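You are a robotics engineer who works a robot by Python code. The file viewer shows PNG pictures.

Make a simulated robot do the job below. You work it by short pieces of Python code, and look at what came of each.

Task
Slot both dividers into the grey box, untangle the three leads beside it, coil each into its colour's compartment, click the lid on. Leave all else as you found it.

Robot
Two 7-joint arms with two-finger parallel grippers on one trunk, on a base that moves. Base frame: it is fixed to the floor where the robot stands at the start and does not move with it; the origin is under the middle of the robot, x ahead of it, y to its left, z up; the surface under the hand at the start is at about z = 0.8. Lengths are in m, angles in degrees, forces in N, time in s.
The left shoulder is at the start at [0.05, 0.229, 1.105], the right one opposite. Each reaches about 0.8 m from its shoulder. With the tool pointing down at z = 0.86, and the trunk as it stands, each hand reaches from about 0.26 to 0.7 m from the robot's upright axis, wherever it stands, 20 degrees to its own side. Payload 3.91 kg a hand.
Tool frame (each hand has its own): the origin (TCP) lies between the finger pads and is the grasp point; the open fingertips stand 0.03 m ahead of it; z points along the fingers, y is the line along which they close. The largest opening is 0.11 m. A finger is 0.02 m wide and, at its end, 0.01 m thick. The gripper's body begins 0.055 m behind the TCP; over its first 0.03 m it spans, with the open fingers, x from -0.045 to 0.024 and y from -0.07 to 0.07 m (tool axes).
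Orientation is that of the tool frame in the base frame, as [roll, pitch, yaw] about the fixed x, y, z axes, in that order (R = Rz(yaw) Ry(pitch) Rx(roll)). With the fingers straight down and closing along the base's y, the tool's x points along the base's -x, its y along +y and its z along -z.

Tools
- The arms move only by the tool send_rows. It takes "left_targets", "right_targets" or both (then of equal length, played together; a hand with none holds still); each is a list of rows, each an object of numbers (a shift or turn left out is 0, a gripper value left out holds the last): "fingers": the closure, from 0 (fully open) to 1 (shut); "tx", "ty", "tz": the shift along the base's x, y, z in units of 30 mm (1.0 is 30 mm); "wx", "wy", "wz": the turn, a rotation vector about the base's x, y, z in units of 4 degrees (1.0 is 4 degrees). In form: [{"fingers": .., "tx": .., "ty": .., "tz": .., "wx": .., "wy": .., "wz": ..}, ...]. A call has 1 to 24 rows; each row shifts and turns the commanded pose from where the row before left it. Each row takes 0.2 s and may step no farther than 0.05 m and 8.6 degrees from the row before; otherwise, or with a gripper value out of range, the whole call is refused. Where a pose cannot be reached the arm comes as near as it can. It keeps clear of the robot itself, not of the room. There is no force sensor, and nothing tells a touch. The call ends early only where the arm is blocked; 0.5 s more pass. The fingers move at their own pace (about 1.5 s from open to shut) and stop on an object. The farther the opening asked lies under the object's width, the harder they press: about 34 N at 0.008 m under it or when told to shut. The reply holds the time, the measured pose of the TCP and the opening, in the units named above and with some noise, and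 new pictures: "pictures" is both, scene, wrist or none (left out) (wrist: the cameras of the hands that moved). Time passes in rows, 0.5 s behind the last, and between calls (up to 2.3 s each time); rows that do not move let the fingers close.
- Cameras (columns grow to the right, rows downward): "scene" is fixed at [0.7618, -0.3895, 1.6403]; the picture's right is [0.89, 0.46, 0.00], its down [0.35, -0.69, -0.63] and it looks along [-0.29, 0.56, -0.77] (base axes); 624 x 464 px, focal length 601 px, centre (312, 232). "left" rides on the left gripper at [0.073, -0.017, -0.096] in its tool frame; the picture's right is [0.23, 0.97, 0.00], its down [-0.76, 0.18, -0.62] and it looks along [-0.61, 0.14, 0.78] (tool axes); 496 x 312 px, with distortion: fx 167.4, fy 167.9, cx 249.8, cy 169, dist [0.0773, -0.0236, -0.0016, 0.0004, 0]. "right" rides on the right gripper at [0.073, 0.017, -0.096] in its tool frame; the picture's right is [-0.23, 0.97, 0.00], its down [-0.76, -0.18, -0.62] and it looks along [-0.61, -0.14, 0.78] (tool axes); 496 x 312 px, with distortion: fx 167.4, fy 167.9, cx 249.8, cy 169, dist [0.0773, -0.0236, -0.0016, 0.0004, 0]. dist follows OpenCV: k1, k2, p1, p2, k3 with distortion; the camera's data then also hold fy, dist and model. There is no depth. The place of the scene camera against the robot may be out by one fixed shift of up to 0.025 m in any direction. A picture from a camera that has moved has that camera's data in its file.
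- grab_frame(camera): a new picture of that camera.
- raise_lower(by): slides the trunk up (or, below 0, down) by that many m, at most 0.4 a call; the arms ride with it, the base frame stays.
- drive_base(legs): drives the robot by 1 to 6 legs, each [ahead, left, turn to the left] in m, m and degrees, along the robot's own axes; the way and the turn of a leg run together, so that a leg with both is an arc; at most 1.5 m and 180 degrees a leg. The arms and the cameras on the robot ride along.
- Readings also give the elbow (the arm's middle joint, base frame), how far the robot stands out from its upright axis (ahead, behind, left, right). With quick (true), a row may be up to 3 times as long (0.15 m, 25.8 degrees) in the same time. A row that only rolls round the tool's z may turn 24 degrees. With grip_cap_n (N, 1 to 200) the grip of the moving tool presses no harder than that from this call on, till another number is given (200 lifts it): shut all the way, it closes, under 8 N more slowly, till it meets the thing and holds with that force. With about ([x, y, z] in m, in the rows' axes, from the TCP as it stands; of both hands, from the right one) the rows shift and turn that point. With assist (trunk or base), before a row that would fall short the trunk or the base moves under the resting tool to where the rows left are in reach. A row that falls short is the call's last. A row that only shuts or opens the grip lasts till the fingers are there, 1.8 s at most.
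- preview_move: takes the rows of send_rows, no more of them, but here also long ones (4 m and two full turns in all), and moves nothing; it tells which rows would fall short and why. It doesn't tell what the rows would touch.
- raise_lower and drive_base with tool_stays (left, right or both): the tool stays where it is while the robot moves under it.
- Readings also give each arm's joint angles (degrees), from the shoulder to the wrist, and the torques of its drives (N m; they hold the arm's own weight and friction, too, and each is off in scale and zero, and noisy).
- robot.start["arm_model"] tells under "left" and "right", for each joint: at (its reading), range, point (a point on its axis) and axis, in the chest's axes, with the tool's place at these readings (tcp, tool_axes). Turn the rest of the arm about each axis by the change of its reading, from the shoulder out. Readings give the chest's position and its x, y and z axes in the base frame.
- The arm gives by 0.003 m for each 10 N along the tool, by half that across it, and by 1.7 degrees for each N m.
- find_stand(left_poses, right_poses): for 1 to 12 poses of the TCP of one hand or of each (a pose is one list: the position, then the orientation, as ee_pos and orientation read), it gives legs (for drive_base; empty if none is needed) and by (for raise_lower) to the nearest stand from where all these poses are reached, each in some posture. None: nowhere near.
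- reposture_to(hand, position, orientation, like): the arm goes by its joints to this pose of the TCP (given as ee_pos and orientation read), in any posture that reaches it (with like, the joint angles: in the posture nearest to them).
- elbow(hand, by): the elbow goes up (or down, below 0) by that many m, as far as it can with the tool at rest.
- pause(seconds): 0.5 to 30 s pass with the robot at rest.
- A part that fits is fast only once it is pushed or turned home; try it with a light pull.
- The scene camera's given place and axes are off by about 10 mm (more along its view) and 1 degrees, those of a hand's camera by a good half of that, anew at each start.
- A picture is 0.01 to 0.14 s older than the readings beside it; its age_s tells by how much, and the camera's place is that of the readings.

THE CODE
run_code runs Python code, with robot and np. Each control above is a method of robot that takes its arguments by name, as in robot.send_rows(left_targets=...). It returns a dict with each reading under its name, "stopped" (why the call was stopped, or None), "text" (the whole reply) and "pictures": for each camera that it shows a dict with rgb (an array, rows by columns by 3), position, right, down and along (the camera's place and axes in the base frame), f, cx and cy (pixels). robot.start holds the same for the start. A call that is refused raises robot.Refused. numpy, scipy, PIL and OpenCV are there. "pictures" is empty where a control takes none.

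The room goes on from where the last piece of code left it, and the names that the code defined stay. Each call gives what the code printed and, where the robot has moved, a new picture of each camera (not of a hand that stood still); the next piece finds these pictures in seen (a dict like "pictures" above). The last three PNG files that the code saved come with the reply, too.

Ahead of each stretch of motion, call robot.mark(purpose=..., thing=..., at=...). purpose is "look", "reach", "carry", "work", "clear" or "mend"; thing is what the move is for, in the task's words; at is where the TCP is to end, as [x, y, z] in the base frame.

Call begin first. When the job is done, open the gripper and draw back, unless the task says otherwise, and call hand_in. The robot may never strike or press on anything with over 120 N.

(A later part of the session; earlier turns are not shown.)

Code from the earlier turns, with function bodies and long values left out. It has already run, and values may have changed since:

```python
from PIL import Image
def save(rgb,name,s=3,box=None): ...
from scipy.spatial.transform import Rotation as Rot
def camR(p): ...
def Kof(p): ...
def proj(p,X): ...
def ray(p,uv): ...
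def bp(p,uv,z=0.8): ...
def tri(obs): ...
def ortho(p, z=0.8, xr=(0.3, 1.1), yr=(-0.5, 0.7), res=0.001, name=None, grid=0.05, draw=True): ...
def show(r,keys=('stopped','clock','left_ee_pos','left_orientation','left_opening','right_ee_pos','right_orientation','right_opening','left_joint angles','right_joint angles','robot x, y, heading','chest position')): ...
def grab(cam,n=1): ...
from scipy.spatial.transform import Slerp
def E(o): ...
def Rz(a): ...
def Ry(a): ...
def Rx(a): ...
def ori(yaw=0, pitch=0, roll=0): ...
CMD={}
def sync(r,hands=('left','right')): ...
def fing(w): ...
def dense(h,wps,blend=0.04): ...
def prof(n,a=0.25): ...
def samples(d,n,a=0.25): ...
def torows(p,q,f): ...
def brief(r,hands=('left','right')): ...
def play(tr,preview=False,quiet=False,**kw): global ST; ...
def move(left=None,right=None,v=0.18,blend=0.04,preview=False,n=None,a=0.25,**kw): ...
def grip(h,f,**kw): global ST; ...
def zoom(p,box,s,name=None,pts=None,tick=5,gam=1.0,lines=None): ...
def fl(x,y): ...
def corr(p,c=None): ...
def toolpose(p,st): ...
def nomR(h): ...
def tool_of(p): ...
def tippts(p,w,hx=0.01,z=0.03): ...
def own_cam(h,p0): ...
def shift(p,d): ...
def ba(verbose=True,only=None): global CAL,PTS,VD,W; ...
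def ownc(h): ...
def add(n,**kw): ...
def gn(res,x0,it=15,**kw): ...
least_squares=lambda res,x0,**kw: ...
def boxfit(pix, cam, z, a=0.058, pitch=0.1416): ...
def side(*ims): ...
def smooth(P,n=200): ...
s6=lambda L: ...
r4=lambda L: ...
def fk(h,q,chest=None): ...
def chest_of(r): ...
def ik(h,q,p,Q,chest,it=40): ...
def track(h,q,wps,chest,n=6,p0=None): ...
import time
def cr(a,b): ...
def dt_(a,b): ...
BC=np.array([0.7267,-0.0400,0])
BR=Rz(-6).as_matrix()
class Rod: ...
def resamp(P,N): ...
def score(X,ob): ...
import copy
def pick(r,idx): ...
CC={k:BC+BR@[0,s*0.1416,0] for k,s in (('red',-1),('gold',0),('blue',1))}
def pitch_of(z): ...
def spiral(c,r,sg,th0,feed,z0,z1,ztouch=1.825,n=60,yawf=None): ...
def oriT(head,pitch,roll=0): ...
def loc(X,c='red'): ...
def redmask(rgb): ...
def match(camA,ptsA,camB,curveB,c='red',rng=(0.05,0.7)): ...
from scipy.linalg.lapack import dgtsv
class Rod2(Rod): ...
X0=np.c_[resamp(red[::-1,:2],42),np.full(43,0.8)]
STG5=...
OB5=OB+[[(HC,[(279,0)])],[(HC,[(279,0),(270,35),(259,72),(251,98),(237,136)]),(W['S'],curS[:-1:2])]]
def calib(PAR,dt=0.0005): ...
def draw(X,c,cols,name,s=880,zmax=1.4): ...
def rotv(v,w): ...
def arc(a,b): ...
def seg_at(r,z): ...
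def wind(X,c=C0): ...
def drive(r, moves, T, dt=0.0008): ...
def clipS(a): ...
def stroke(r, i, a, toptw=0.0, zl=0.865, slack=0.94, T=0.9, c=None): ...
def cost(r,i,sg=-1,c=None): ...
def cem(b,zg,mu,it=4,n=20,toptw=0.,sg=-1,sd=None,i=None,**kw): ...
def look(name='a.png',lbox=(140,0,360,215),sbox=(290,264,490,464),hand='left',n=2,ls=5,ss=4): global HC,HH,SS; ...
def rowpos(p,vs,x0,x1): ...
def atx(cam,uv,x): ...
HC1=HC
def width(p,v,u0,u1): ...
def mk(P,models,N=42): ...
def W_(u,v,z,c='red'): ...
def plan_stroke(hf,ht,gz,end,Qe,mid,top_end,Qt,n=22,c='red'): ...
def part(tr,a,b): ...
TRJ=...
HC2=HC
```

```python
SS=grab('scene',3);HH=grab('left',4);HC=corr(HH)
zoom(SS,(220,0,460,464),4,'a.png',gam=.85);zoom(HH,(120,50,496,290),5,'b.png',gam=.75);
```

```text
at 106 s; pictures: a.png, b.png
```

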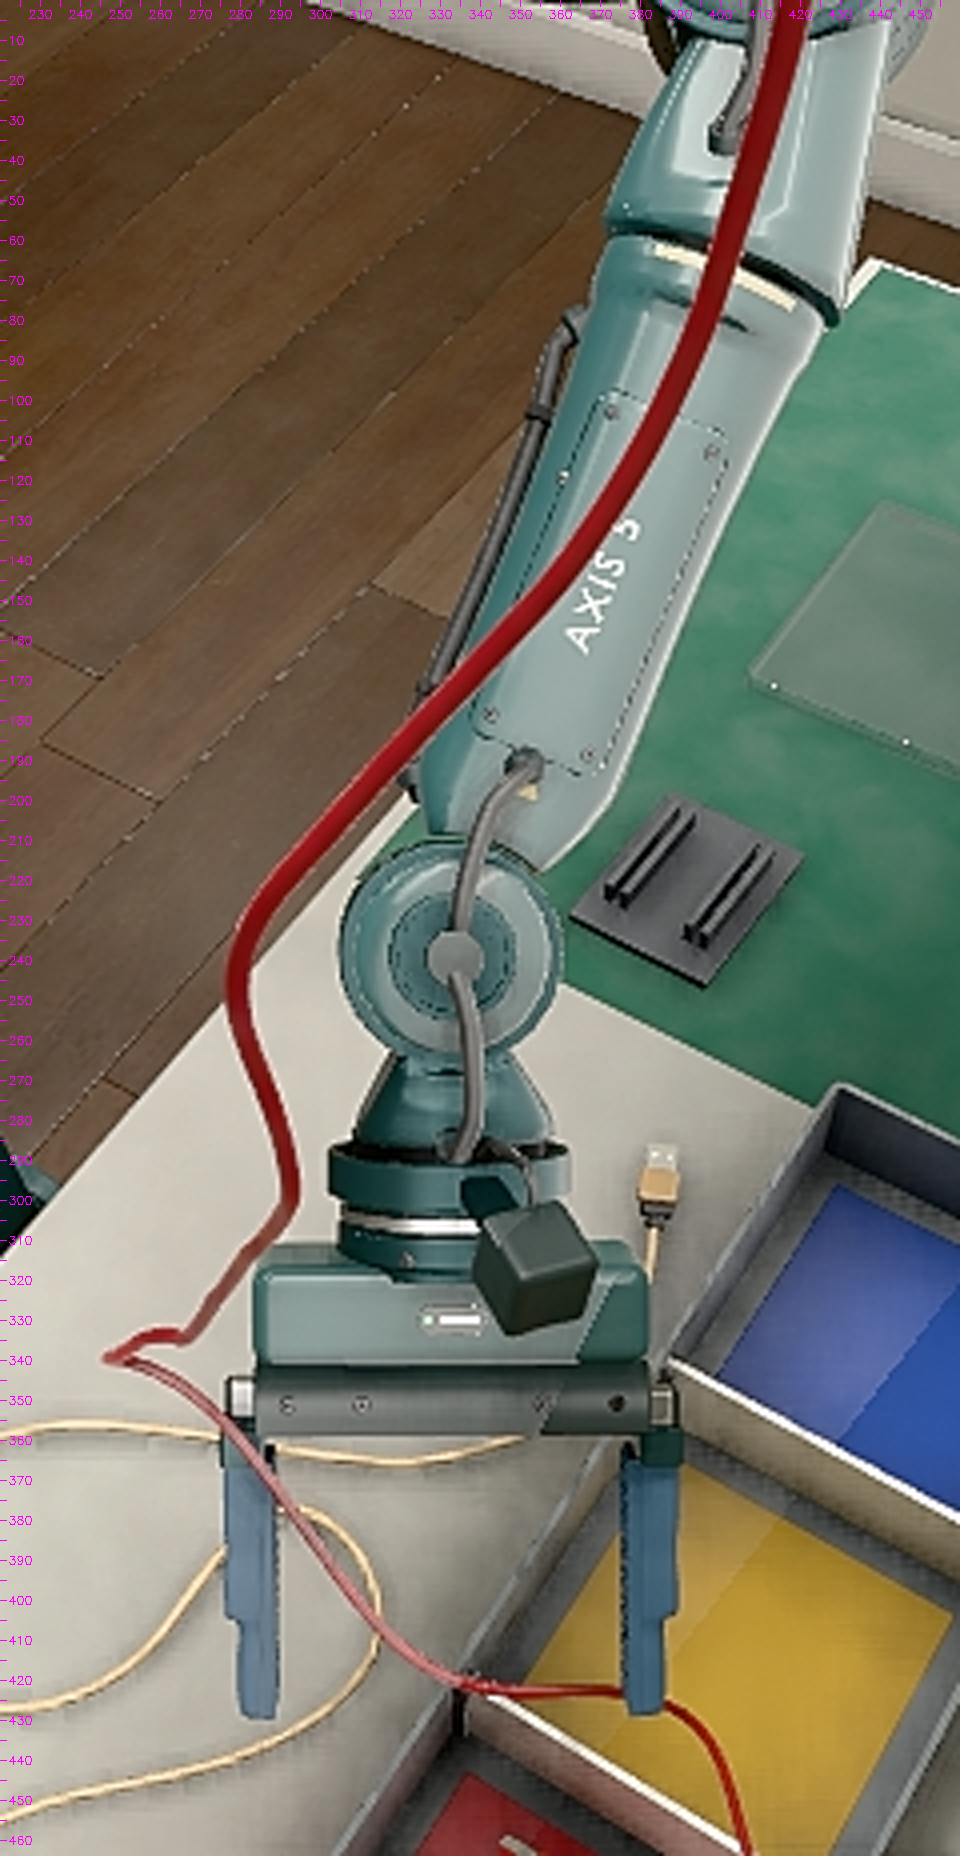

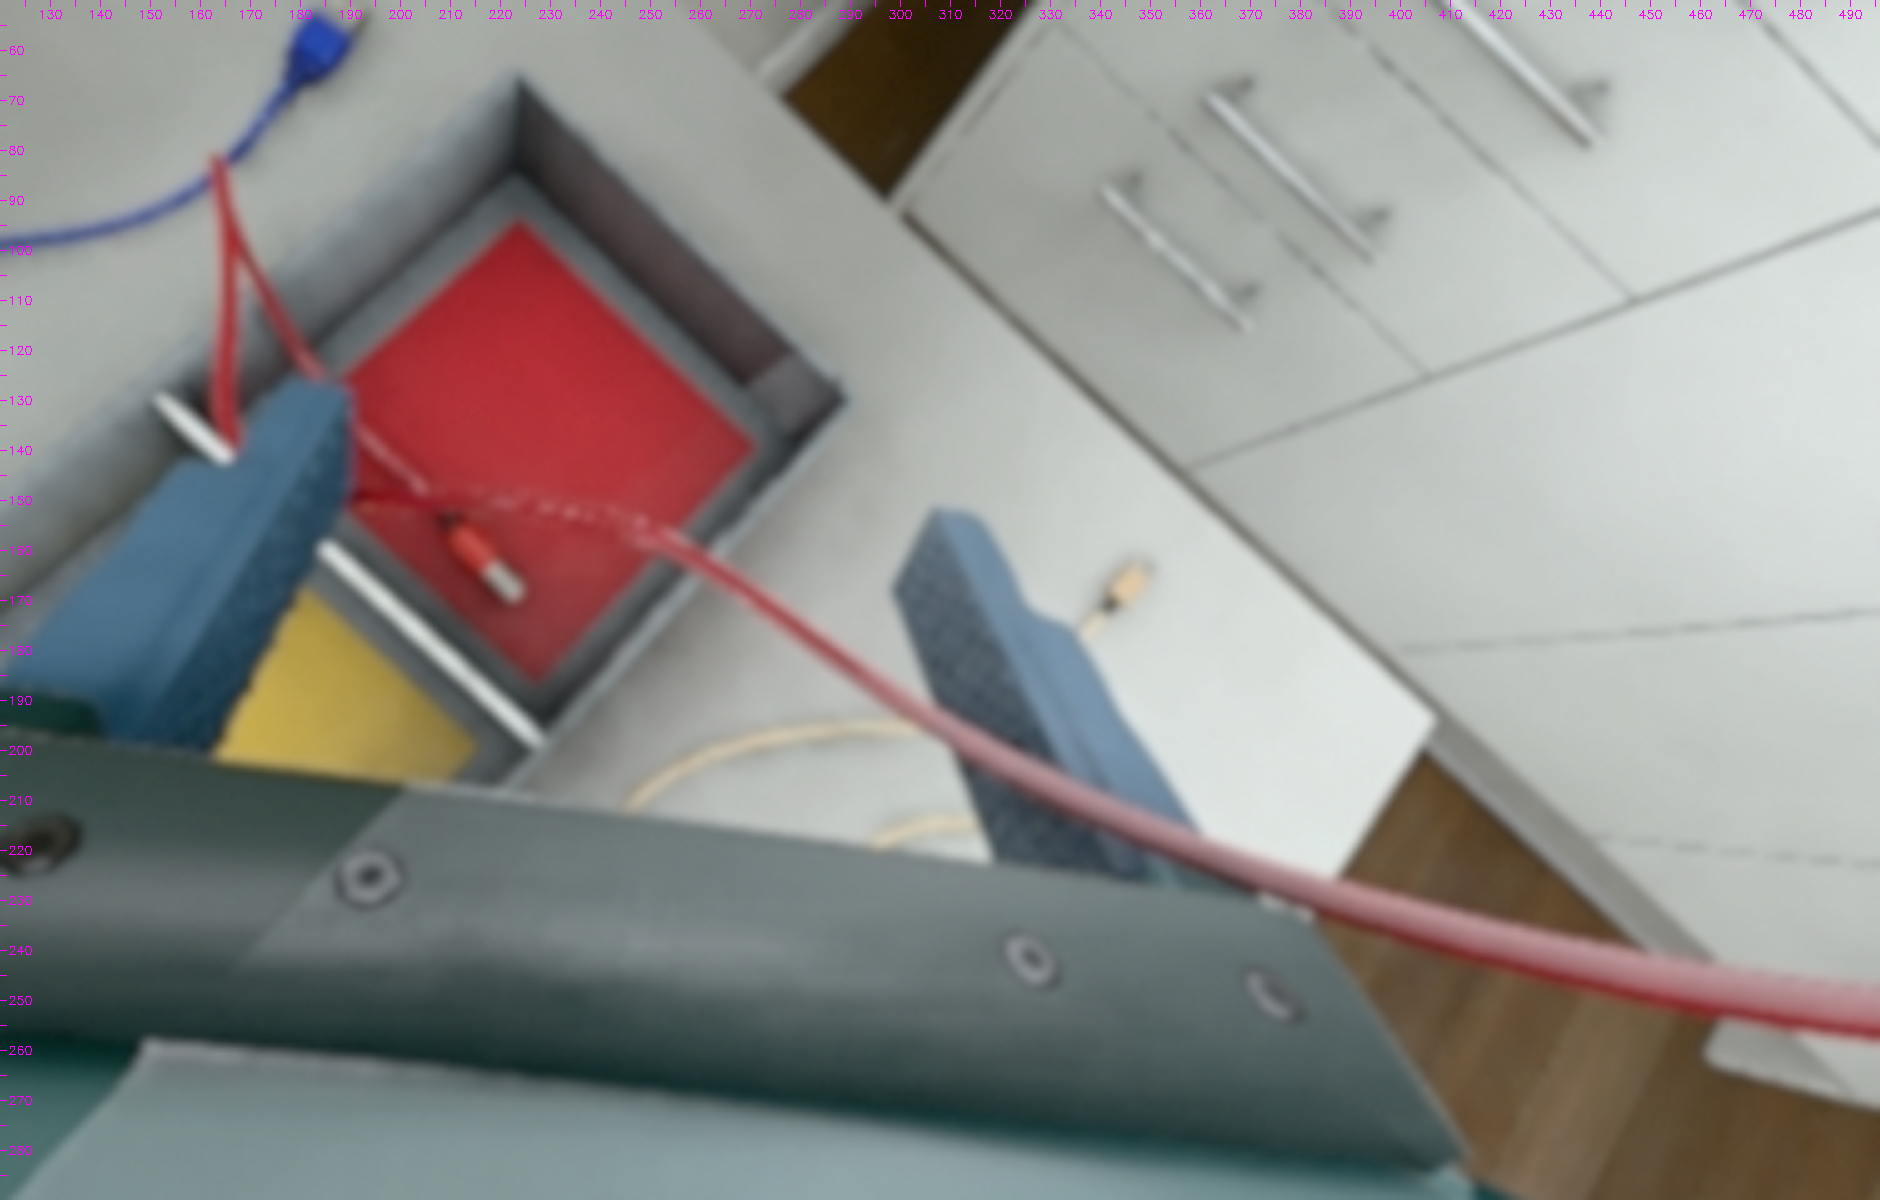

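```python
s4=lambda L:[(220+a/4,b/4) for a,b in L]
curS=s4([(110,1357),(170,1380),(240,1445),(320,1560),(390,1645),(470,1688),(560,1693),(625,1695),(680,1710),(720,1760),(742,1830),(752,1900)])
ptsL=[(120+a/5,50+b/5) for a,b in [(1880,1012),(1600,960),(1300,885),(1050,785),(850,660),(680,548),(520,505),(370,497),(228,420),(226,330),(228,230)]]
XM=match(HC,ptsL,W['S'],curS,rng=(0.05,0.35))
print(loc(bp(HC,[(224,169.5)],0.806)),loc(CMD['left'][0]),loc(HC['position']))
OB6=[(HC,ptsL+[(163.3,81),(172,108),(183,126),(200,143),(212,156),(224,169)]),(W['S'],curS[:-1]+s4([(180,1338),(250,1250),(290,1190),(270,1090),(237,980),(270,905),(380,780),(520,620),(620,480),(700,320),(790,0)]))]
OB5b=[(HC2,[(186,111),(190,137),(193,170),(195,204),(196,137),(204,162),(214,177),(222,181),(270,124),(300,87),(330,45)]),(W['S'],[(415,0),(400,55),(380,115),(345,175),(312,240),(294,285),(303,338),(289,375),(285,420),(282,460)])]
OBg=[(HC1,[(318,0),(309,30),(301,60),(293,87),(282,108),(270,124),(256,143),(243,165),(227,185),(212,198),(202,205)])]
```

```text
(496.0, 252.4) [-0.135  0.029  1.036] 0.2 [268. 349.]
(440.0, 242.0) [-0.13   0.032  1.025] 0.3 [274. 354.]
(380.0, 227.0) [-0.124  0.034  1.009] 0.3 [281. 362.]
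(330.0, 207.0) [-0.112  0.035  0.987] 0.1 [290. 375.]
(290.0, 182.0) [-0.091  0.032  0.961] 0.0 [305. 397.]
(256.0, 159.6) [-0.061  0.031  0.943] 0.3 [326. 417.]
(224.0, 151.0) [-0.035  0.043  0.934] 0.2 [351. 424.]
(194.0, 149.4) [-0.014  0.06   0.929] 0.1 [373. 423.]
(165.6, 134.0) [0.015 0.066 0.922] 0.0 [397. 434.]
(165.2, 116.0) [0.036 0.053 0.907] 0.0 [406. 459.]
(165.6, 96.0) [0.011 0.05  0.97 ] 0.1 [391. 428.]
[[-0.035  0.04   0.806]] [[-0.062  0.045  0.96 ]] [[-0.059  0.073  1.082]]
at 106 s; pictures: none, as the robot has not moved
```

```python
import inspect
def capsule_pen(x,a,b,rad):
    # penetration vectors on the nodes from capsule a-b (B,3) or (3,)
    p=x[:,:-1]; d1=x[:,1:]-p; a=np.reshape(a,(-1,1,3)); d2=np.reshape(b,(-1,1,3))-a; r=p-a
    A=dt_(d1,d1); E_=dt_(d2,d2); f=dt_(d2,r); c=dt_(d1,r); bb=dt_(d1,d2)
    s=np.clip((bb*f-c*E_)/(A*E_-bb*bb+1e-14),0,1); t=np.clip((bb*s+f)/E_,0,1); s=np.clip((bb*t-c)/A,0,1)
    v=r+d1*s[...,None]-d2*t[...,None]; n=np.sqrt(dt_(v,v))+1e-9; w=v*(np.maximum(0,rad-n)/n)[...,None]
    P=np.zeros_like(x); P[:,:-1]+=w*(1-s)[...,None]; P[:,1:]+=w*s[...,None]; return P
def step3(s,pins,dt,walls=True,caps=(),vc=None):
    B=len(s.x); N=s.N; ar=np.arange(B)
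    O,F=s.darb(); K=(s.EI/s.h)[:,None,None]*np.stack([1+0*s.GJ,1+0*s.GJ,s.GJ],-1)[:,None]
    ks=s.KS[:,None,None]
    M=K*(O-s.O0); n=np.sqrt(dt_(M,M))[...,None]; M=M*np.minimum(1,s.MY[:,None,None]/(n+1e-12)); s.O0=O-M/K
    M=M*(1-ks)+K*ks*(O-s.Oi)
    M=M+K*(O-s.Op)*0.5; s.Op=O
    Mw=(M[...,None,:]@(F[:,:-1]+F[:,1:]))[...,0,:]*.5; T=np.zeros_like(s.t); T[:,:-1]+=Mw; T[:,1:]-=Mw
    f=cr(T,s.t)/s.l[:,None]; Fn=np.zeros_like(s.x); Fn[:,1:]+=f; Fn[:,:-1]-=f; Fn[...,2]-=s.w
    I=s.h/9.81*0.012**2*2; s.om+=dt*dt_(T,s.t)/I; s.om*=1-30*dt
    low=s.x[:,1:,2]<0.8065; fr=np.where(low,0.002*s.h*s.mu[:,None],0); fr[:,-1]=np.where(low[:,-1],s.w[:,-1]*2*0.007,0)
    s.om=np.sign(s.om)*np.maximum(0,abs(s.om)-dt*fr/I)
    s.v+=dt*Fn/s.m[...,None]; s.v*=1-3*dt
    x=s.x; inb=(abs(x[...,0])<0.072)&(abs(x[...,1])<0.214)&walls
    Pn=np.zeros_like(x); Pn[...,2]=np.maximum(0,np.where(inb,0.8045,0.800)-x[...,2])
    if walls:
        du=x[...,0]-np.sign(x[...,0])*0.0715; dv=x[...,1]-(np.clip(np.floor(x[...,1]/0.1416+1),-1,2)-.5)*0.1416
        lo=x[...,2]<0.843
        Pn[...,0]+=np.sign(du)*np.maximum(0,0.004-abs(du))*(lo&(abs(x[...,1])<0.215)); Pn[...,1]+=np.sign(dv)*np.maximum(0,0.004-abs(dv))*(lo&(abs(x[...,0])<0.073))
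        mid=(x[:,1:]+x[:,:-1])/2; e=x[:,1:]-x[:,:-1]
        for ax,w0,ok in ((0,np.sign(mid[...,0])*0.0715,abs(mid[...,1])<0.215),(1,(np.clip(np.floor(mid[...,1]/0.1416+1),-1,2)-.5)*0.1416,abs(mid[...,0])<0.073)):
            a0=x[:,:-1,ax]-w0; a1=x[:,:-1,2]-0.8435; u=np.clip(-(a0*e[...,ax]+a1*e[...,2])/(e[...,ax]**2+e[...,2]**2+1e-12),0,1)
            c0=a0+u*e[...,ax]; c1=a1+u*e[...,2]; r=np.sqrt(c0*c0+c1*c1)+1e-9; p=np.maximum(0,0.004-r)*ok/r
            Pn[:,:-1,ax]+=(1-u)*p*c0; Pn[:,1:,ax]+=u*p*c0; Pn[:,:-1,2]+=(1-u)*p*c1; Pn[:,1:,2]+=u*p*c1
    vb=0
    if len(caps):
        vb=np.zeros_like(x)
        for a,b,rad,va in caps:
            Pc=capsule_pen(x,a,b,rad); Pn+=Pc; vb=np.where(dt_(Pc,Pc)[...,None]>0,np.reshape(va,(-1,1,3)),vb)
    kc=s.h/9.81/dt**2*0.25; Fc=Pn*kc
    fn=np.sqrt(dt_(Fc,Fc))[...,None]; nn=Fc/(fn+1e-12); vn=dt_(s.v-vb,nn)[...,None]
    s.v+=dt*Fc/s.m[...,None]-0.3*vn*nn
    vt=s.v-vb; vt=vt-dt_(vt,nn)[...,None]*nn; s.anc=s.anc-dt_(s.anc,nn)[...,None]*nn+vt*dt; ft=-(s.anc+vt*dt*2)*kc*.5; a=np.sqrt(dt_(ft,ft))[...,None]; sc=np.minimum(1,s.mu[:,None,None]*fn/(a+1e-12)); s.anc*=sc; s.v+=dt*ft*sc/s.m[...,None]
    y=s.x+dt*s.v; wi=1/s.m
    for i,p0,t0,d0 in pins:
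        y[ar,i]=p0; y[ar,i+1]=p0+t0*s.h; wi[ar,i]=1e-3; wi[ar,i+1]=1e-3
    t=s.t; dg=(wi[:,:-1]+wi[:,1:])*1.0002+1e-1; off=np.zeros((B,N)); off[:,:-1]=-wi[:,1:-1]*dt_(t[:,1:],t[:,:-1]); off=off.ravel()[:-1]
    e=y[:,1:]-y[:,:-1]; C=np.sqrt(dt_(e,e))-s.l
    lam=dgtsv(off.copy(),dg.ravel(),off.copy(),C.ravel())[3].reshape(B,N); s.lam=lam/dt**2; lam=lam[...,None]*t
    y[:,:-1]+=lam*wi[:,:-1,None]; y[:,1:]-=lam*wi[:,1:,None]
    s.v=(y-s.x)/dt; s.x=y; e=y[:,1:]-y[:,:-1]; tn=e/np.sqrt(dt_(e,e))[...,None]
    d=s.d-(dt_(s.d,tn)/(1+dt_(s.t,tn)))[...,None]*(s.t+tn); d=d+cr(tn,d)*(s.om*dt)[...,None]
    for i,p0,t0,d0 in pins: d[ar,i]=d0; s.om[ar,i]=0
    d-=tn*dt_(d,tn)[...,None]; s.d=d/np.sqrt(dt_(d,d))[...,None]; s.t=tn
Rod2.step=step3
def pick(r,idx):
    n=copy.copy(r)
    for k in ('EI','MY','GJ','KS','mu','x','v','w','m','t','d','om','O0','anc','lam','Op','Oi'): setattr(n,k,getattr(r,k)[idx].copy())
    return n
def tobox(P,Q): return (np.array(P)-BC)@BR, BR.T@Q.as_matrix()
def attach(r,i,p,R):
    ar=np.arange(len(r.x)); return (i,(r.x[ar,i]-p)@R,r.t[ar,i]@R,r.d[ar,i]@R)
def runt(r,tools,T,dt=0.0007,walls=True):
    # tools: list of (P,Q,attachment or None,opening samples or None), poses in the base frame
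    n=int(T/dt); S_=[]
    for P,Q,att,w in tools:
        u=np.linspace(0,len(P)-1,n+1); Pi=np.c_[[np.interp(u,np.arange(len(P)),np.array(P)[:,k]) for k in range(3)]].T
        S_.append((*tobox(Pi,Slerp(np.arange(len(P)),Q)(u)),att,None if w is None else np.interp(u,np.arange(len(P)),w)))
    for k in range(1,n+1):
        pins=[];caps=[]
        for P,R,att,w in S_:
            if att is not None: pins.append((att[0],P[k]+att[1]@R[k].T,att[2]@R[k].T,att[3]@R[k].T))
            if w is not None:
                for sg in (1,-1):
                    f=lambda j,z: P[j]+R[j]@[0,sg*(w[j]/2+0.008),z]
                    caps.append((f(k,-0.055),f(k,0.022),0.011,(f(k,0)-f(k-1,0))/dt))
        r.step(pins,dt,walls,caps)
def hold(c): return (np.array([c[0],c[0]]),Rot.concatenate([c[1],c[1]]))
PAR=[(ei,my,ks) for ei in (1.5e-3,2.2e-3,3.2e-3) for my,ks in ((0.02,0),(0.035,0),(0.055,0),(0.08,0),(1,0),(0.01,0.3),(0.01,0.6),(0.025,0.4))]
a=np.array(PAR); B=len(a); z0=np.zeros(B,int); ar=np.arange(B)
rod=Rod2((X0-BC)@BR,a[:,0],a[:,1],plug=0.3,GJ=0.7,KS=a[:,2],mu=0.5); rod.Oi=rod.O0.copy(); rod.Op=rod.O0.copy()
CMD['sim']=[np.array([0.5797,-0.2875,0.8275]),ori(-110),1]; SN=[]; t0=time.time()
for k,(wp,T) in enumerate(STG5):
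    p,q,f=samples(dense('sim',wp),20); rod.run(p,q,T,0.0007,walls=k>4); rod.run(p[[-1,-1]],q[[-1,-1]],0.9,0.0007,walls=k>4); CMD['sim']=[p[-1],q[20],1]; SN.append(rod.xw)
rod_a=pick(rod,ar); print(time.time()-t0)
for b,p in enumerate(PAR): print(p,[round(score(SN[k][b],OB5[k])) for k in (0,1,2,3)],round(score(SN[5][b],OB5[5]+OBg)),SN[3][b,-1].round(3))
```

```text
73.17851185798645
(0.0015, 0.02, 0) [12, 14, 7, 18] 38 [ 0.661 -0.114  0.831]
(0.0015, 0.035, 0) [12, 13, 7, 17] 18 [ 0.656 -0.107  0.835]
(0.0015, 0.055, 0) [12, 13, 7, 17] 18 [ 0.656 -0.107  0.835]
(0.0015, 0.08, 0) [12, 13, 7, 17] 18 [ 0.656 -0.107  0.835]
(0.0015, 1, 0) [12, 13, 7, 17] 18 [ 0.656 -0.107  0.835]
(0.0015, 0.01, 0.3) [16, 16, 7, 16] 83 [ 0.646 -0.128  0.827]
(0.0015, 0.01, 0.6) [14, 14, 6, 17] 64 [ 0.656 -0.122  0.831]
(0.0015, 0.025, 0.4) [12, 13, 7, 17] 18 [ 0.656 -0.107  0.835]
(0.0022, 0.02, 0) [8, 12, 11, 21] 83 [ 0.655 -0.129  0.836]
(0.0022, 0.035, 0) [5, 11, 11, 22] 17 [ 0.663 -0.103  0.845]
(0.0022, 0.055, 0) [5, 11, 11, 22] 17 [ 0.663 -0.103  0.845]
(0.0022, 0.08, 0) [5, 11, 11, 22] 17 [ 0.663 -0.103  0.845]
(0.0022, 1, 0) [5, 11, 11, 22] 17 [ 0.663 -0.103  0.845]
(0.0022, 0.01, 0.3) [12, 13, 9, 19] 78 [ 0.639 -0.13   0.834]
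(0.0022, 0.01, 0.6) [8, 11, 10, 21] 74 [ 0.66  -0.131  0.839]
(0.0022, 0.025, 0.4) [5, 11, 11, 23] 27 [ 0.67  -0.116  0.843]
(0.0032, 0.02, 0) [6, 11, 16, 25] 77 [ 0.635 -0.126  0.843]
(0.0032, 0.035, 0) [4, 13, 16, 32] 47 [ 0.68  -0.14   0.859]
(0.0032, 0.055, 0) [4, 15, 16, 34] 20 [ 0.685 -0.114  0.861]
(0.0032, 0.08, 0) [4, 15, 16, 34] 20 [ 0.685 -0.114  0.861]
(0.0032, 1, 0) [4, 15, 16, 34] 20 [ 0.685 -0.114  0.861]
(0.0032, 0.01, 0.3) [7, 13, 11, 22] 73 [ 0.635 -0.13   0.842]
(0.0032, 0.01, 0.6) [4, 11, 14, 27] 67 [ 0.662 -0.144  0.852]
(0.0032, 0.025, 0.4) [3, 13, 15, 31] 60 [ 0.668 -0.146  0.859]
at 106 s; pictures: none, as the robot has not moved
```

```python
rod=pick(rod_a,ar); t0=time.time()
pL,QL,_=TRJ['left']; pR,QR,_=TRJ['right']
i=np.full(B,30); g=(pL[0]+QL[0].apply([0,0,0.012])-BC)@BR; tg_=np.array([-0.15,0.15,-0.977])
drive(rod,[(z0,None,None,0),(i,g-tg_*rod.h/2,tg_,0)],0.6,0.0007)
p,R=tobox(pL[0],QL[0]); aL=attach(rod,i,p,R); p,R=tobox(pR[0],QR[0]); aR=attach(rod,z0,p,R)
runt(rod,[(pL,QL,aL,None),(pR,QR,aR,None)],2.0); XH=rod.xw; rod_h=pick(rod,ar)
top=(*hold([pR[-1],QR[24]]),aR,None)
runt(rod,[(*hold([pL[-1],QL[24]]),None,[0.008,0.03]),top],0.8); XO=rod.x.copy()
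CMD['sim']=[pL[-1],QL[24],0]; p,q,f=samples(dense('sim',[([0.672,-0.175,0.90],),([0.655,-0.13,0.96],oriT(-62,48))],0.02),12)
runt(rod,[(p,q,None,np.linspace(0.03,0.1,13)),top],1.5); runt(rod,[(*hold([p[-1],q[12]]),None,[0.1,0.1]),top],1.0); XR=rod.xw; rod_r=pick(rod,ar)
for b,p in enumerate(PAR): print(p,round(score(XH[b],OB5b)),round(score(XR[b],OB6)))
draw(rod_h.x,CC['red'],8,'a.png',s=700); draw(rod.x,CC['red'],8,'b.png',s=700); print(time.time()-t0)
for n in 'ab': Image.open(n+'.png').resize((1980,908)).save(n+'.png')
```

```text
(0.0015, 0.02, 0) 27 57
(0.0015, 0.035, 0) 30 64
(0.0015, 0.055, 0) 30 66
(0.0015, 0.08, 0) 30 66
(0.0015, 1, 0) 30 66
(0.0015, 0.01, 0.3) 14 40
(0.0015, 0.01, 0.6) 10 51
(0.0015, 0.025, 0.4) 30 63
(0.0022, 0.02, 0) 18 27
(0.0022, 0.035, 0) 30 60
(0.0022, 0.055, 0) 29 65
(0.0022, 0.08, 0) 29 65
(0.0022, 1, 0) 29 65
(0.0022, 0.01, 0.3) 18 41
(0.0022, 0.01, 0.6) 15 53
(0.0022, 0.025, 0.4) 20 69
(0.0032, 0.02, 0) 21 31
(0.0032, 0.035, 0) 11 28
(0.0032, 0.055, 0) 25 70
(0.0032, 0.08, 0) 26 64
(0.0032, 1, 0) 26 63
(0.0032, 0.01, 0.3) 20 46
(0.0032, 0.01, 0.6) 15 49
(0.0032, 0.025, 0.4) 19 41
33.639050006866455
at 106 s; pictures: a.png, b.png
```

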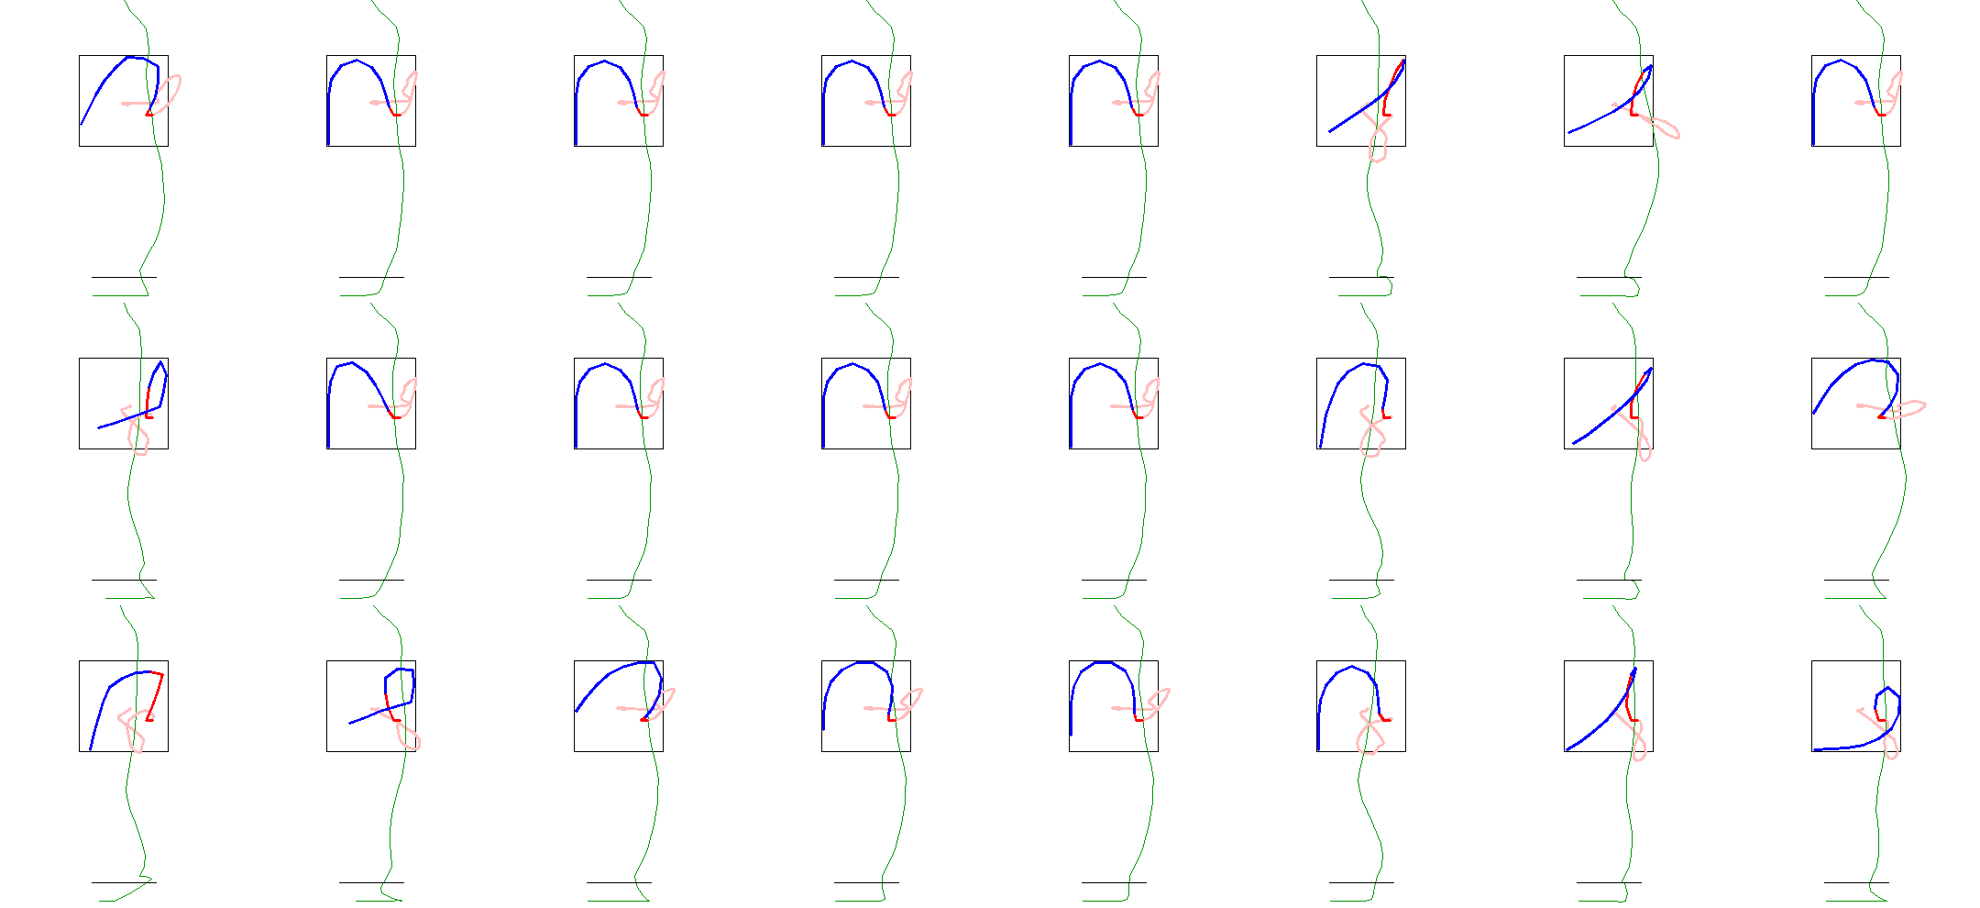

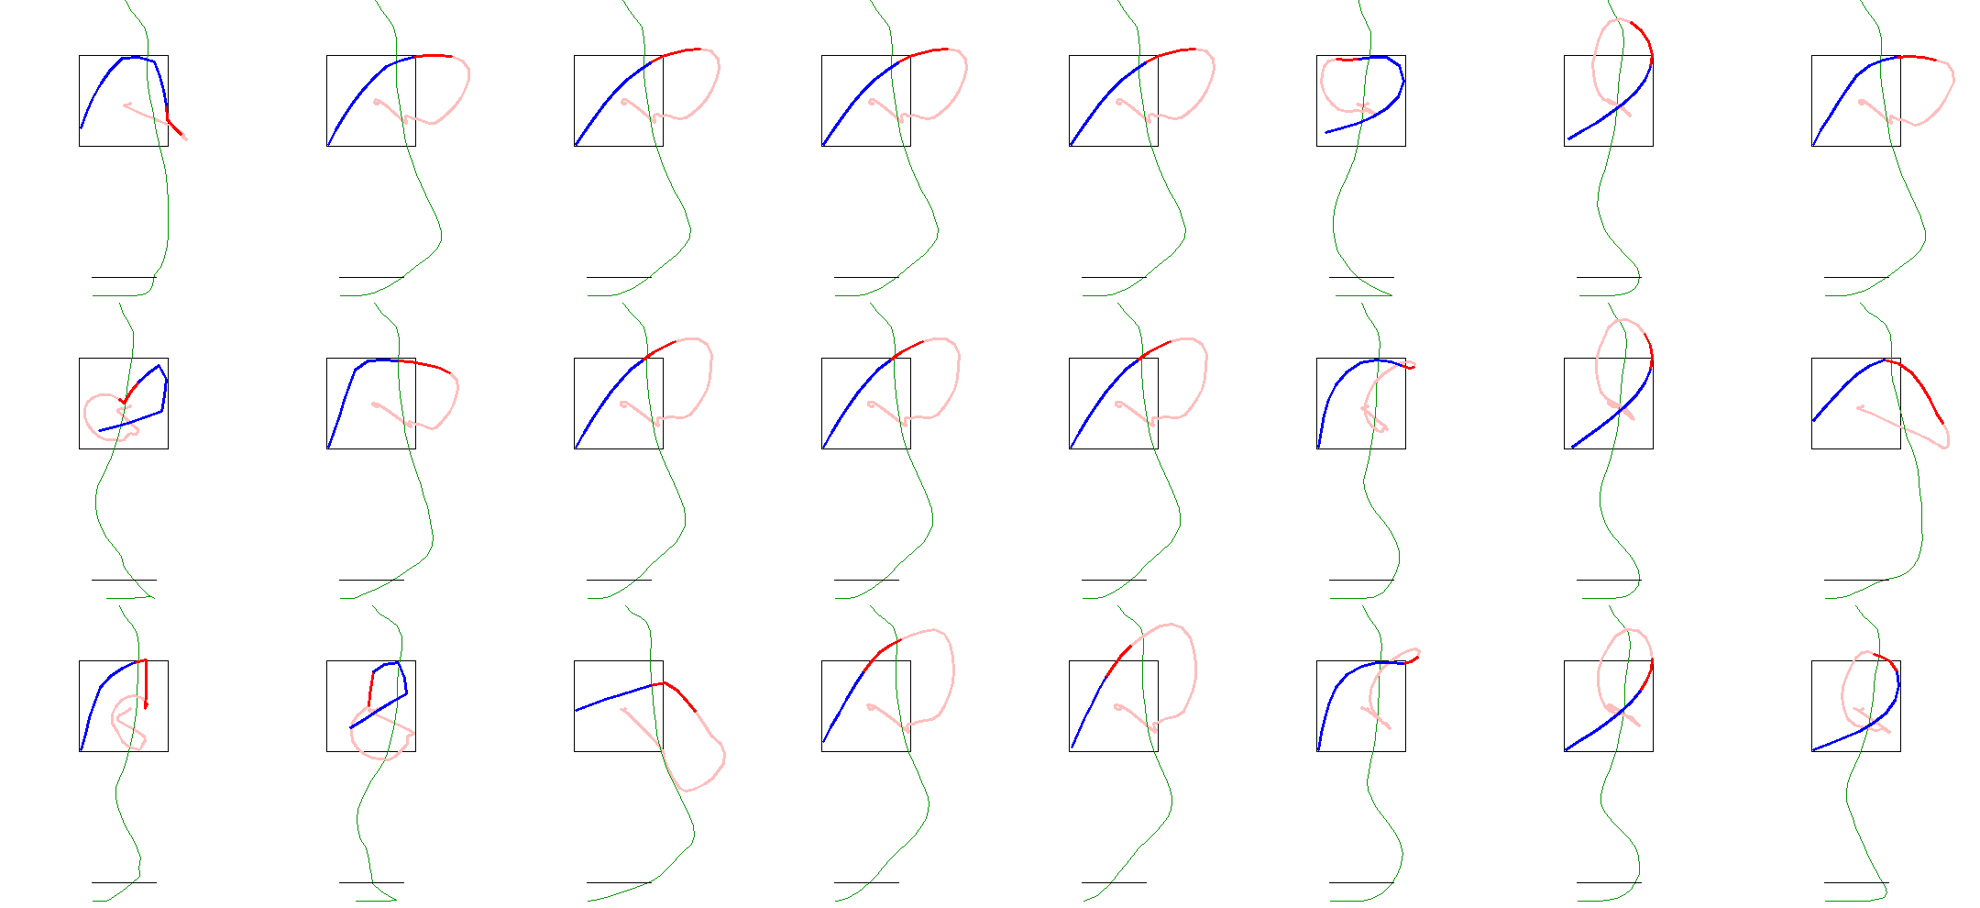

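```python
robot.mark(purpose='mend',thing='red lead',at=[0.617,-0.06,0.965])
move(left=[([0.617,-0.06,0.965],oriT(-60,56))],v=0.08)
```

```text
t 108.1 stopped None
left [0.6171, -0.0613, 0.9647] [179.8, -55.9, -60.3] open 0.0998 err mm [ 0.1 -1.3 -0.3] deg [ 0.   0.1 -0.5]
   J [80.7, 32.3, -121.4, 113.0, -5.9, -29.9, -89.4] T [12.04, 0.2, 6.03, 1.29, -0.49, 0.03, 0.01] elb [0.5449, 0.338, 1.2241]
at 108 s; pictures: scene, left
```

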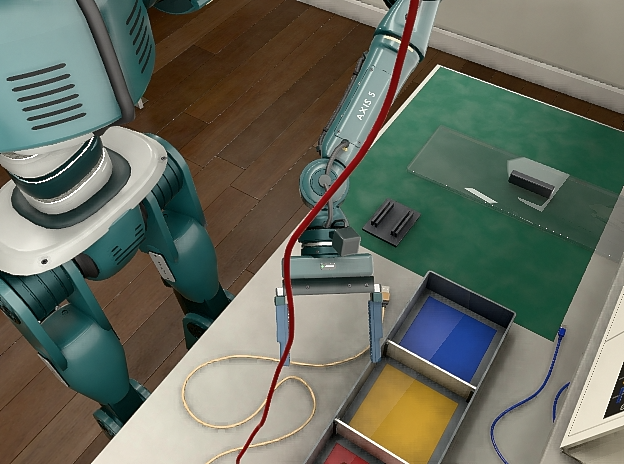

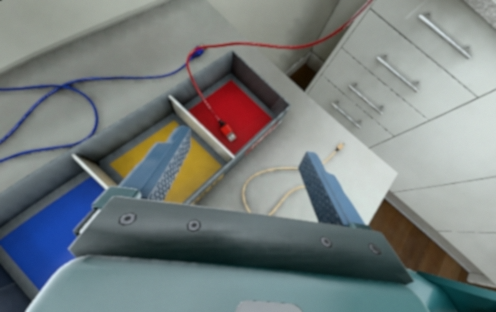

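```python
SS=grab('scene',3);HH=grab('left',4);HC=corr(HH)
zoom(SS,(220,0,480,464),4,'a.png',gam=.85);zoom(HH,(100,0,476,240),5,'b.png',gam=.75);
```

```text
at 111 s; pictures: a.png, b.png
```

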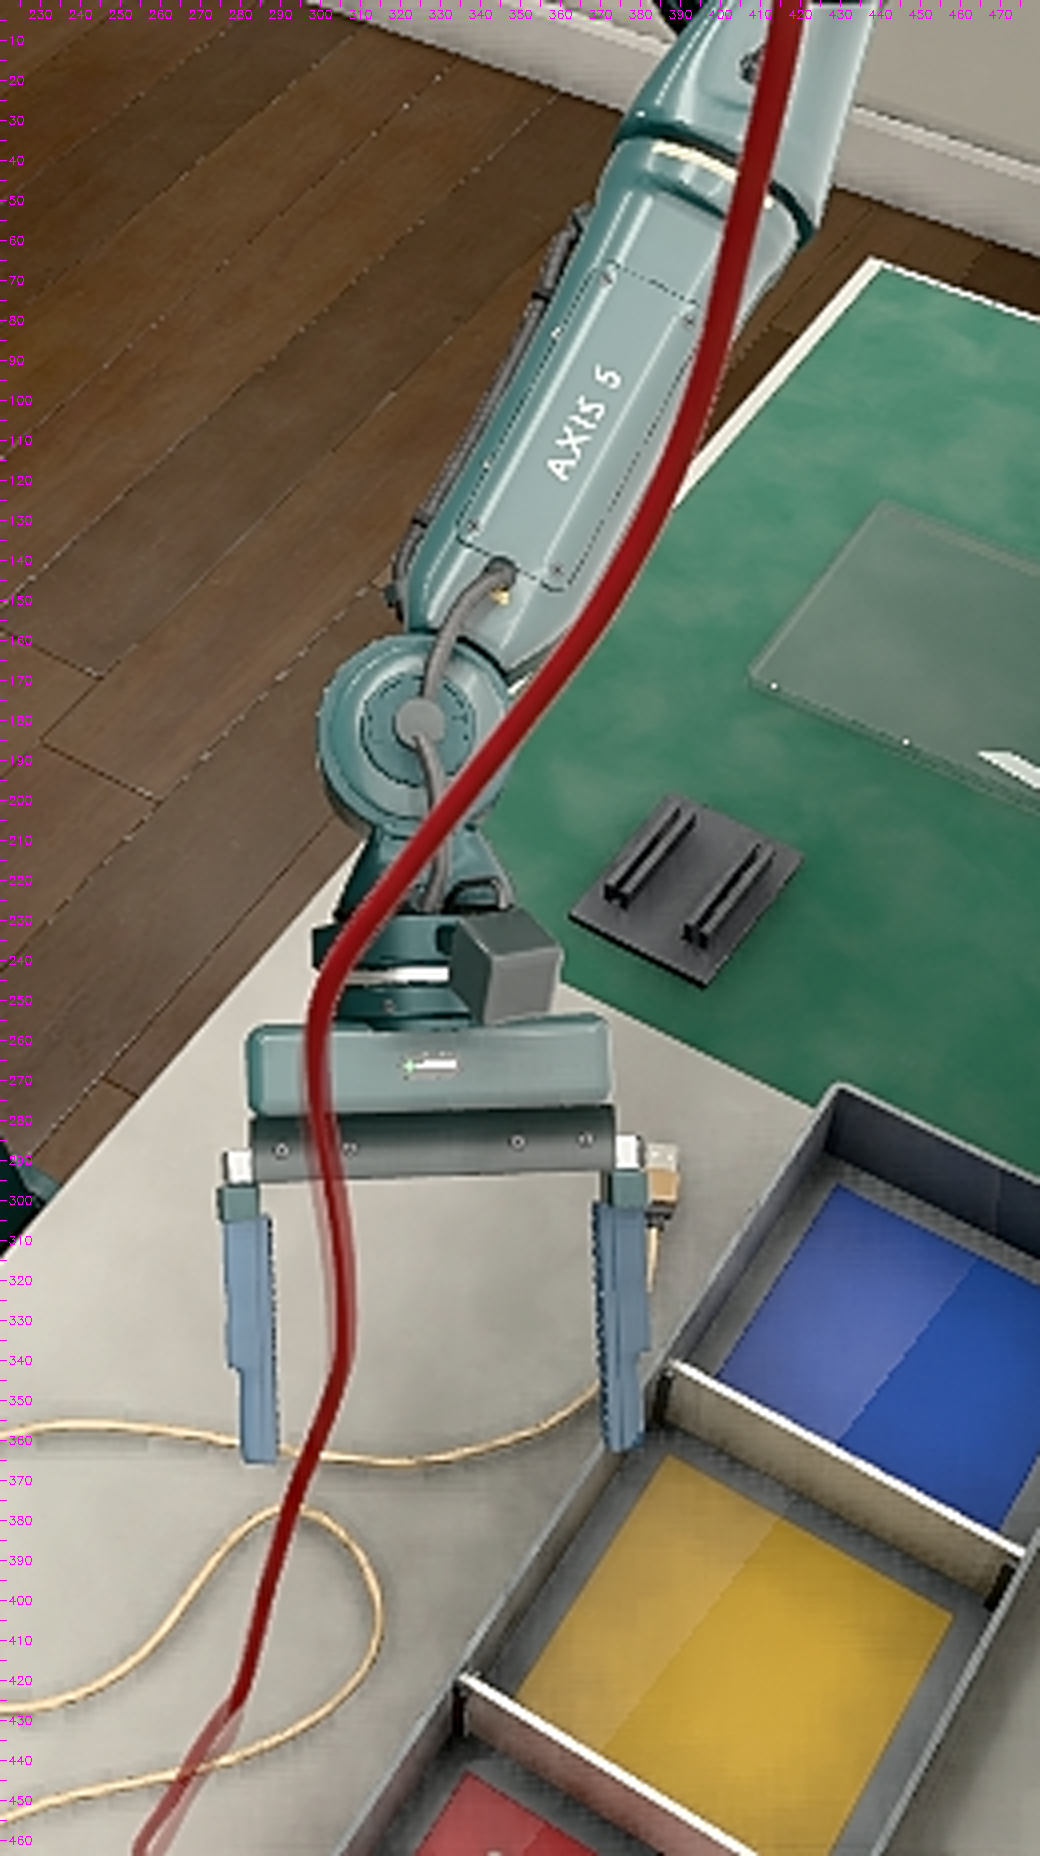

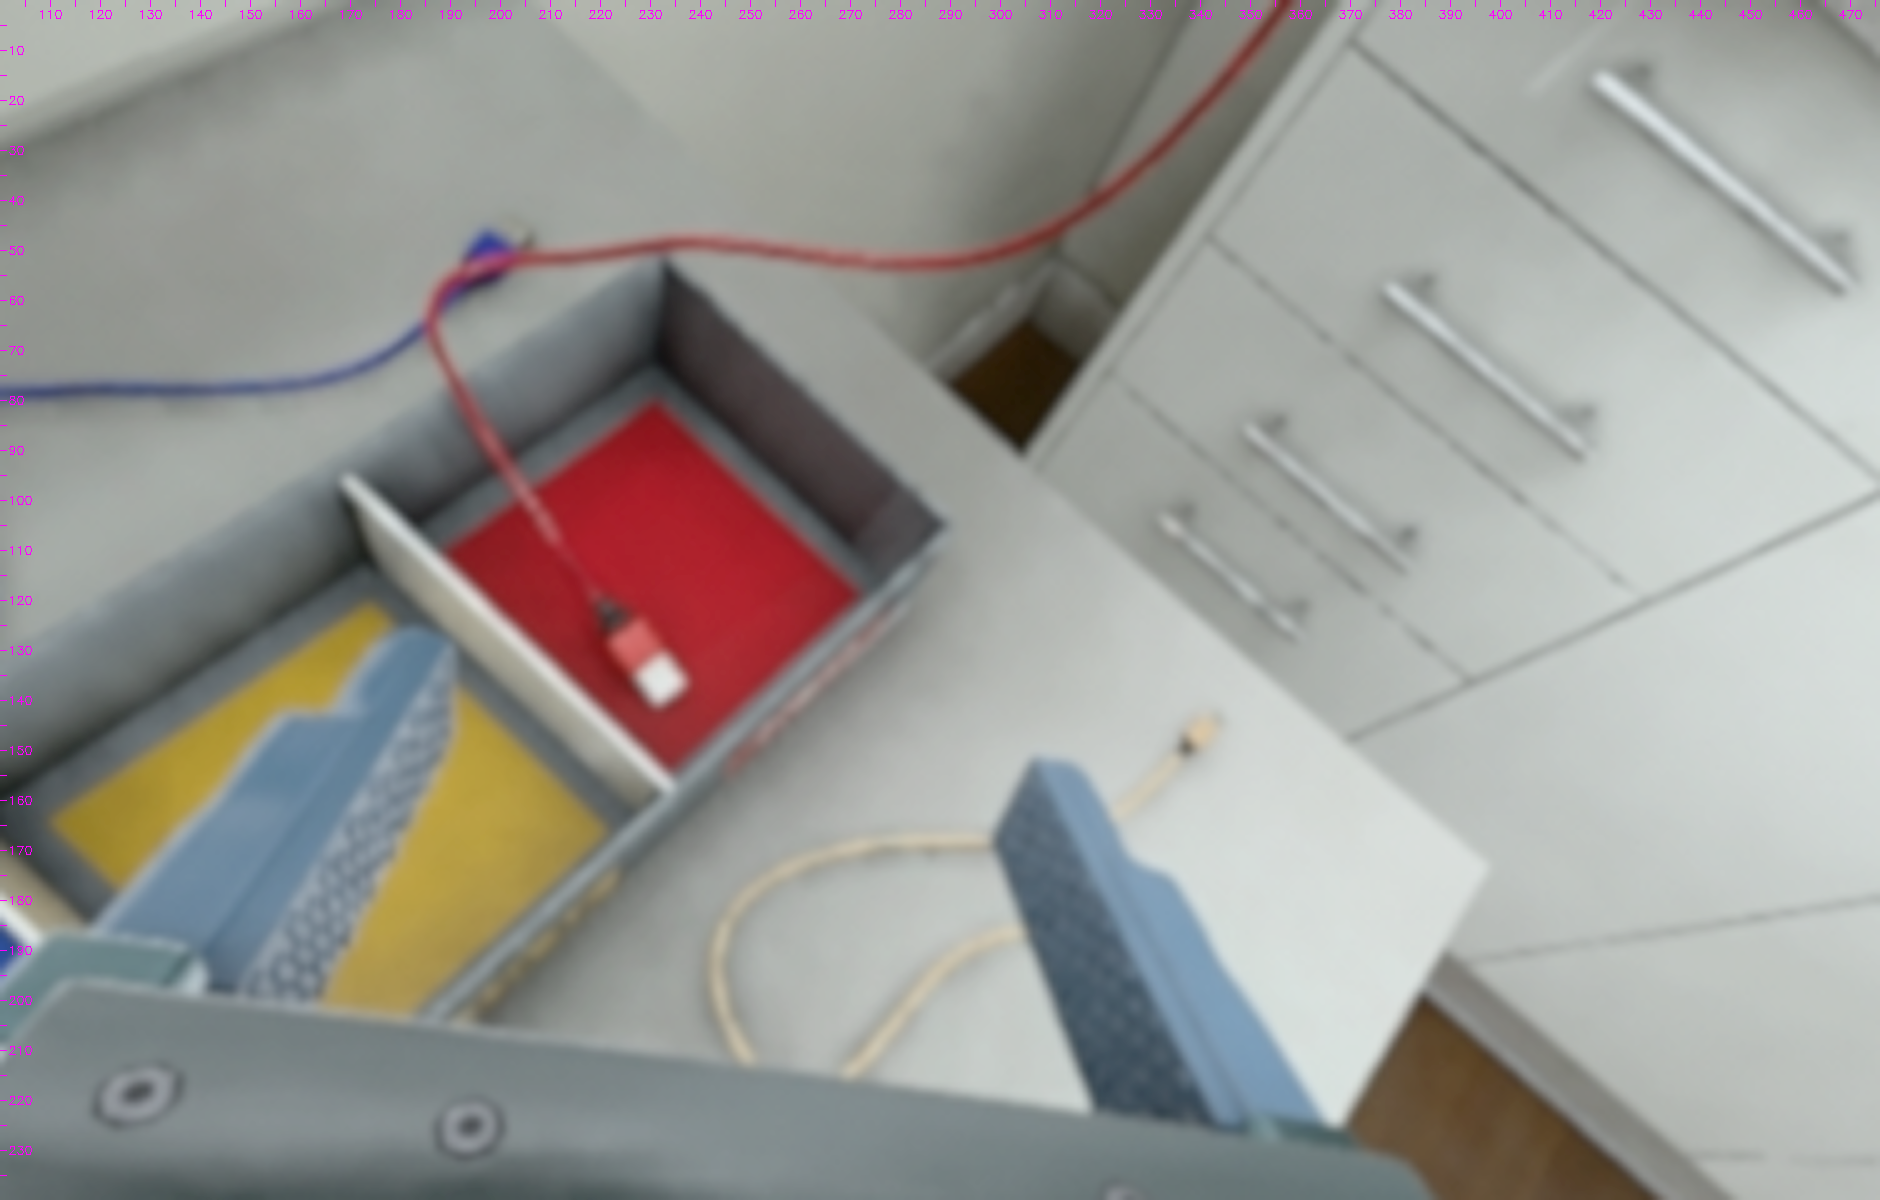

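```python
SS=grab('scene',2);HH=grab('left',3);HC=corr(HH); HC7=HC
m=redmask(SS['rgb']); sc=[]
for v in range(5,464,25):
    u=np.where(m[v,225:450])[0]+225
    if v>435: u=u[u<290]
    if len(u): sc.append((float(np.median(u))+.5,v+.5))
print(sc)
p5=[(100+a/5,b/5) for a,b in [(1288,0),(1200,108),(1100,200),(1000,252),(900,264),(800,255),(690,242),(580,256),(490,263),(445,285),(432,320),(455,385),(500,462),(550,535),(610,610),(672,693)]]
OB7=[(HC7,p5),(W['S'],sc)]
zoom(HH,(100,0,476,240),3,'a.png',pts=p5,gam=.75)
PAR=[(ei,my,ks,pl,gj) for ei in (1.3e-3,1.8e-3,2.5e-3) for my,ks in ((0.025,0),(0.035,0),(0.05,0),(0.015,0.4),(0.025,0.3)) for pl,gj in ((0.3,0.7),(0.12,0.7),(0.2,1.2))]
a=np.array(PAR); B=len(a); z0=np.zeros(B,int); ar=np.arange(B)
rod=Rod2((X0-BC)@BR,a[:,0],a[:,1],plug=a[:,3],GJ=a[:,4],KS=a[:,2],mu=0.6); rod.Oi=rod.O0.copy(); rod.Op=rod.O0.copy()
CMD['sim']=[np.array([0.5797,-0.2875,0.8275]),ori(-110),1]; SN=[]; t0=time.time()
for k,(wp,T) in enumerate(STG5[:5]):
    p,q,f=samples(dense('sim',wp),20); rod.run(p,q,T,0.0008,walls=k>4); rod.run(p[[-1,-1]],q[[-1,-1]],0.9,0.0008,walls=k>4); CMD['sim']=[p[-1],q[20],1]; SN.append(rod.xw)
rod_a=pick(rod,ar); print(time.time()-t0)
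SC1=np.array([[score(SN[k][b],OB5[k]) for k in (0,1,2,3)] for b in ar])
for b in ar[np.argsort((SC1**2).sum(1))][:25]: print(PAR[b],SC1[b].round(),SN[3][b,-1].round(3))
```

```text
[(416.5, 5.5), (410.0, 30.5), (405.5, 55.5), (400.0, 80.5), (393.0, 105.5), (382.0, 130.5), (368.0, 155.5), (349.0, 180.5), (330.0, 205.5), (310.5, 230.5), (300.0, 255.5), (300.5, 280.5), (305.5, 305.5), (306.5, 330.5), (301.0, 355.5), (292.0, 380.5), (285.0, 405.5), (274.5, 430.5), (259.0, 455.5)]
75.6609034538269
(0.0013, 0.025, 0, 0.2, 1.2) [ 5. 12.  7. 14.] [ 0.648 -0.098  0.834]
(0.0013, 0.035, 0, 0.2, 1.2) [ 5. 12.  7. 14.] [ 0.648 -0.098  0.834]
(0.0013, 0.05, 0, 0.2, 1.2) [ 5. 12.  7. 14.] [ 0.648 -0.098  0.834]
(0.0013, 0.025, 0.3, 0.2, 1.2) [ 5. 12.  7. 14.] [ 0.648 -0.098  0.834]
(0.0018, 0.035, 0, 0.2, 1.2) [ 3.  9. 13. 18.] [ 0.652 -0.092  0.843]
(0.0018, 0.05, 0, 0.2, 1.2) [ 3.  9. 13. 18.] [ 0.652 -0.092  0.843]
(0.0013, 0.015, 0.4, 0.2, 1.2) [ 7. 14.  8. 17.] [ 0.658 -0.105  0.831]
(0.0018, 0.025, 0.3, 0.2, 1.2) [ 3.  9. 13. 19.] [ 0.658 -0.093  0.842]
(0.0018, 0.015, 0.4, 0.3, 0.7) [10. 12.  7. 19.] [ 0.659 -0.124  0.834]
(0.0018, 0.035, 0, 0.3, 0.7) [ 8. 12.  9. 19.] [ 0.659 -0.104  0.839]
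(0.0018, 0.05, 0, 0.3, 0.7) [ 8. 12.  9. 19.] [ 0.659 -0.104  0.839]
(0.0018, 0.025, 0.3, 0.3, 0.7) [ 8. 12.  9. 20.] [ 0.661 -0.107  0.838]
(0.0018, 0.025, 0, 0.3, 0.7) [ 8. 12. 10. 20.] [ 0.664 -0.109  0.837]
(0.0018, 0.025, 0, 0.2, 1.2) [ 3. 10. 14. 20.] [ 0.663 -0.095  0.841]
(0.0013, 0.025, 0.3, 0.3, 0.7) [14. 14.  8. 16.] [ 0.654 -0.109  0.832]
(0.0013, 0.035, 0, 0.3, 0.7) [14. 14.  8. 16.] [ 0.654 -0.109  0.832]
(0.0013, 0.05, 0, 0.3, 0.7) [14. 14.  8. 16.] [ 0.654 -0.109  0.832]
(0.0013, 0.025, 0, 0.3, 0.7) [14. 14.  8. 16.] [ 0.654 -0.109  0.832]
(0.0018, 0.015, 0.4, 0.2, 1.2) [ 4. 11. 13. 21.] [ 0.669 -0.118  0.836]
(0.0013, 0.015, 0.4, 0.3, 0.7) [15. 15.  6. 17.] [ 0.656 -0.116  0.829]
(0.0025, 0.015, 0.4, 0.3, 0.7) [ 6. 11. 11. 23.] [ 0.654 -0.136  0.842]
(0.0025, 0.025, 0, 0.3, 0.7) [ 4. 11. 14. 25.] [ 0.665 -0.131  0.843]
(0.0013, 0.035, 0, 0.12, 0.7) [14. 15.  6. 23.] [ 0.67  -0.1    0.838]
(0.0013, 0.025, 0, 0.12, 0.7) [14. 15.  6. 23.] [ 0.67  -0.1    0.838]
(0.0013, 0.05, 0, 0.12, 0.7) [14. 15.  6. 23.] [ 0.67  -0.1    0.838]
at 111 s; pictures: a.png
```

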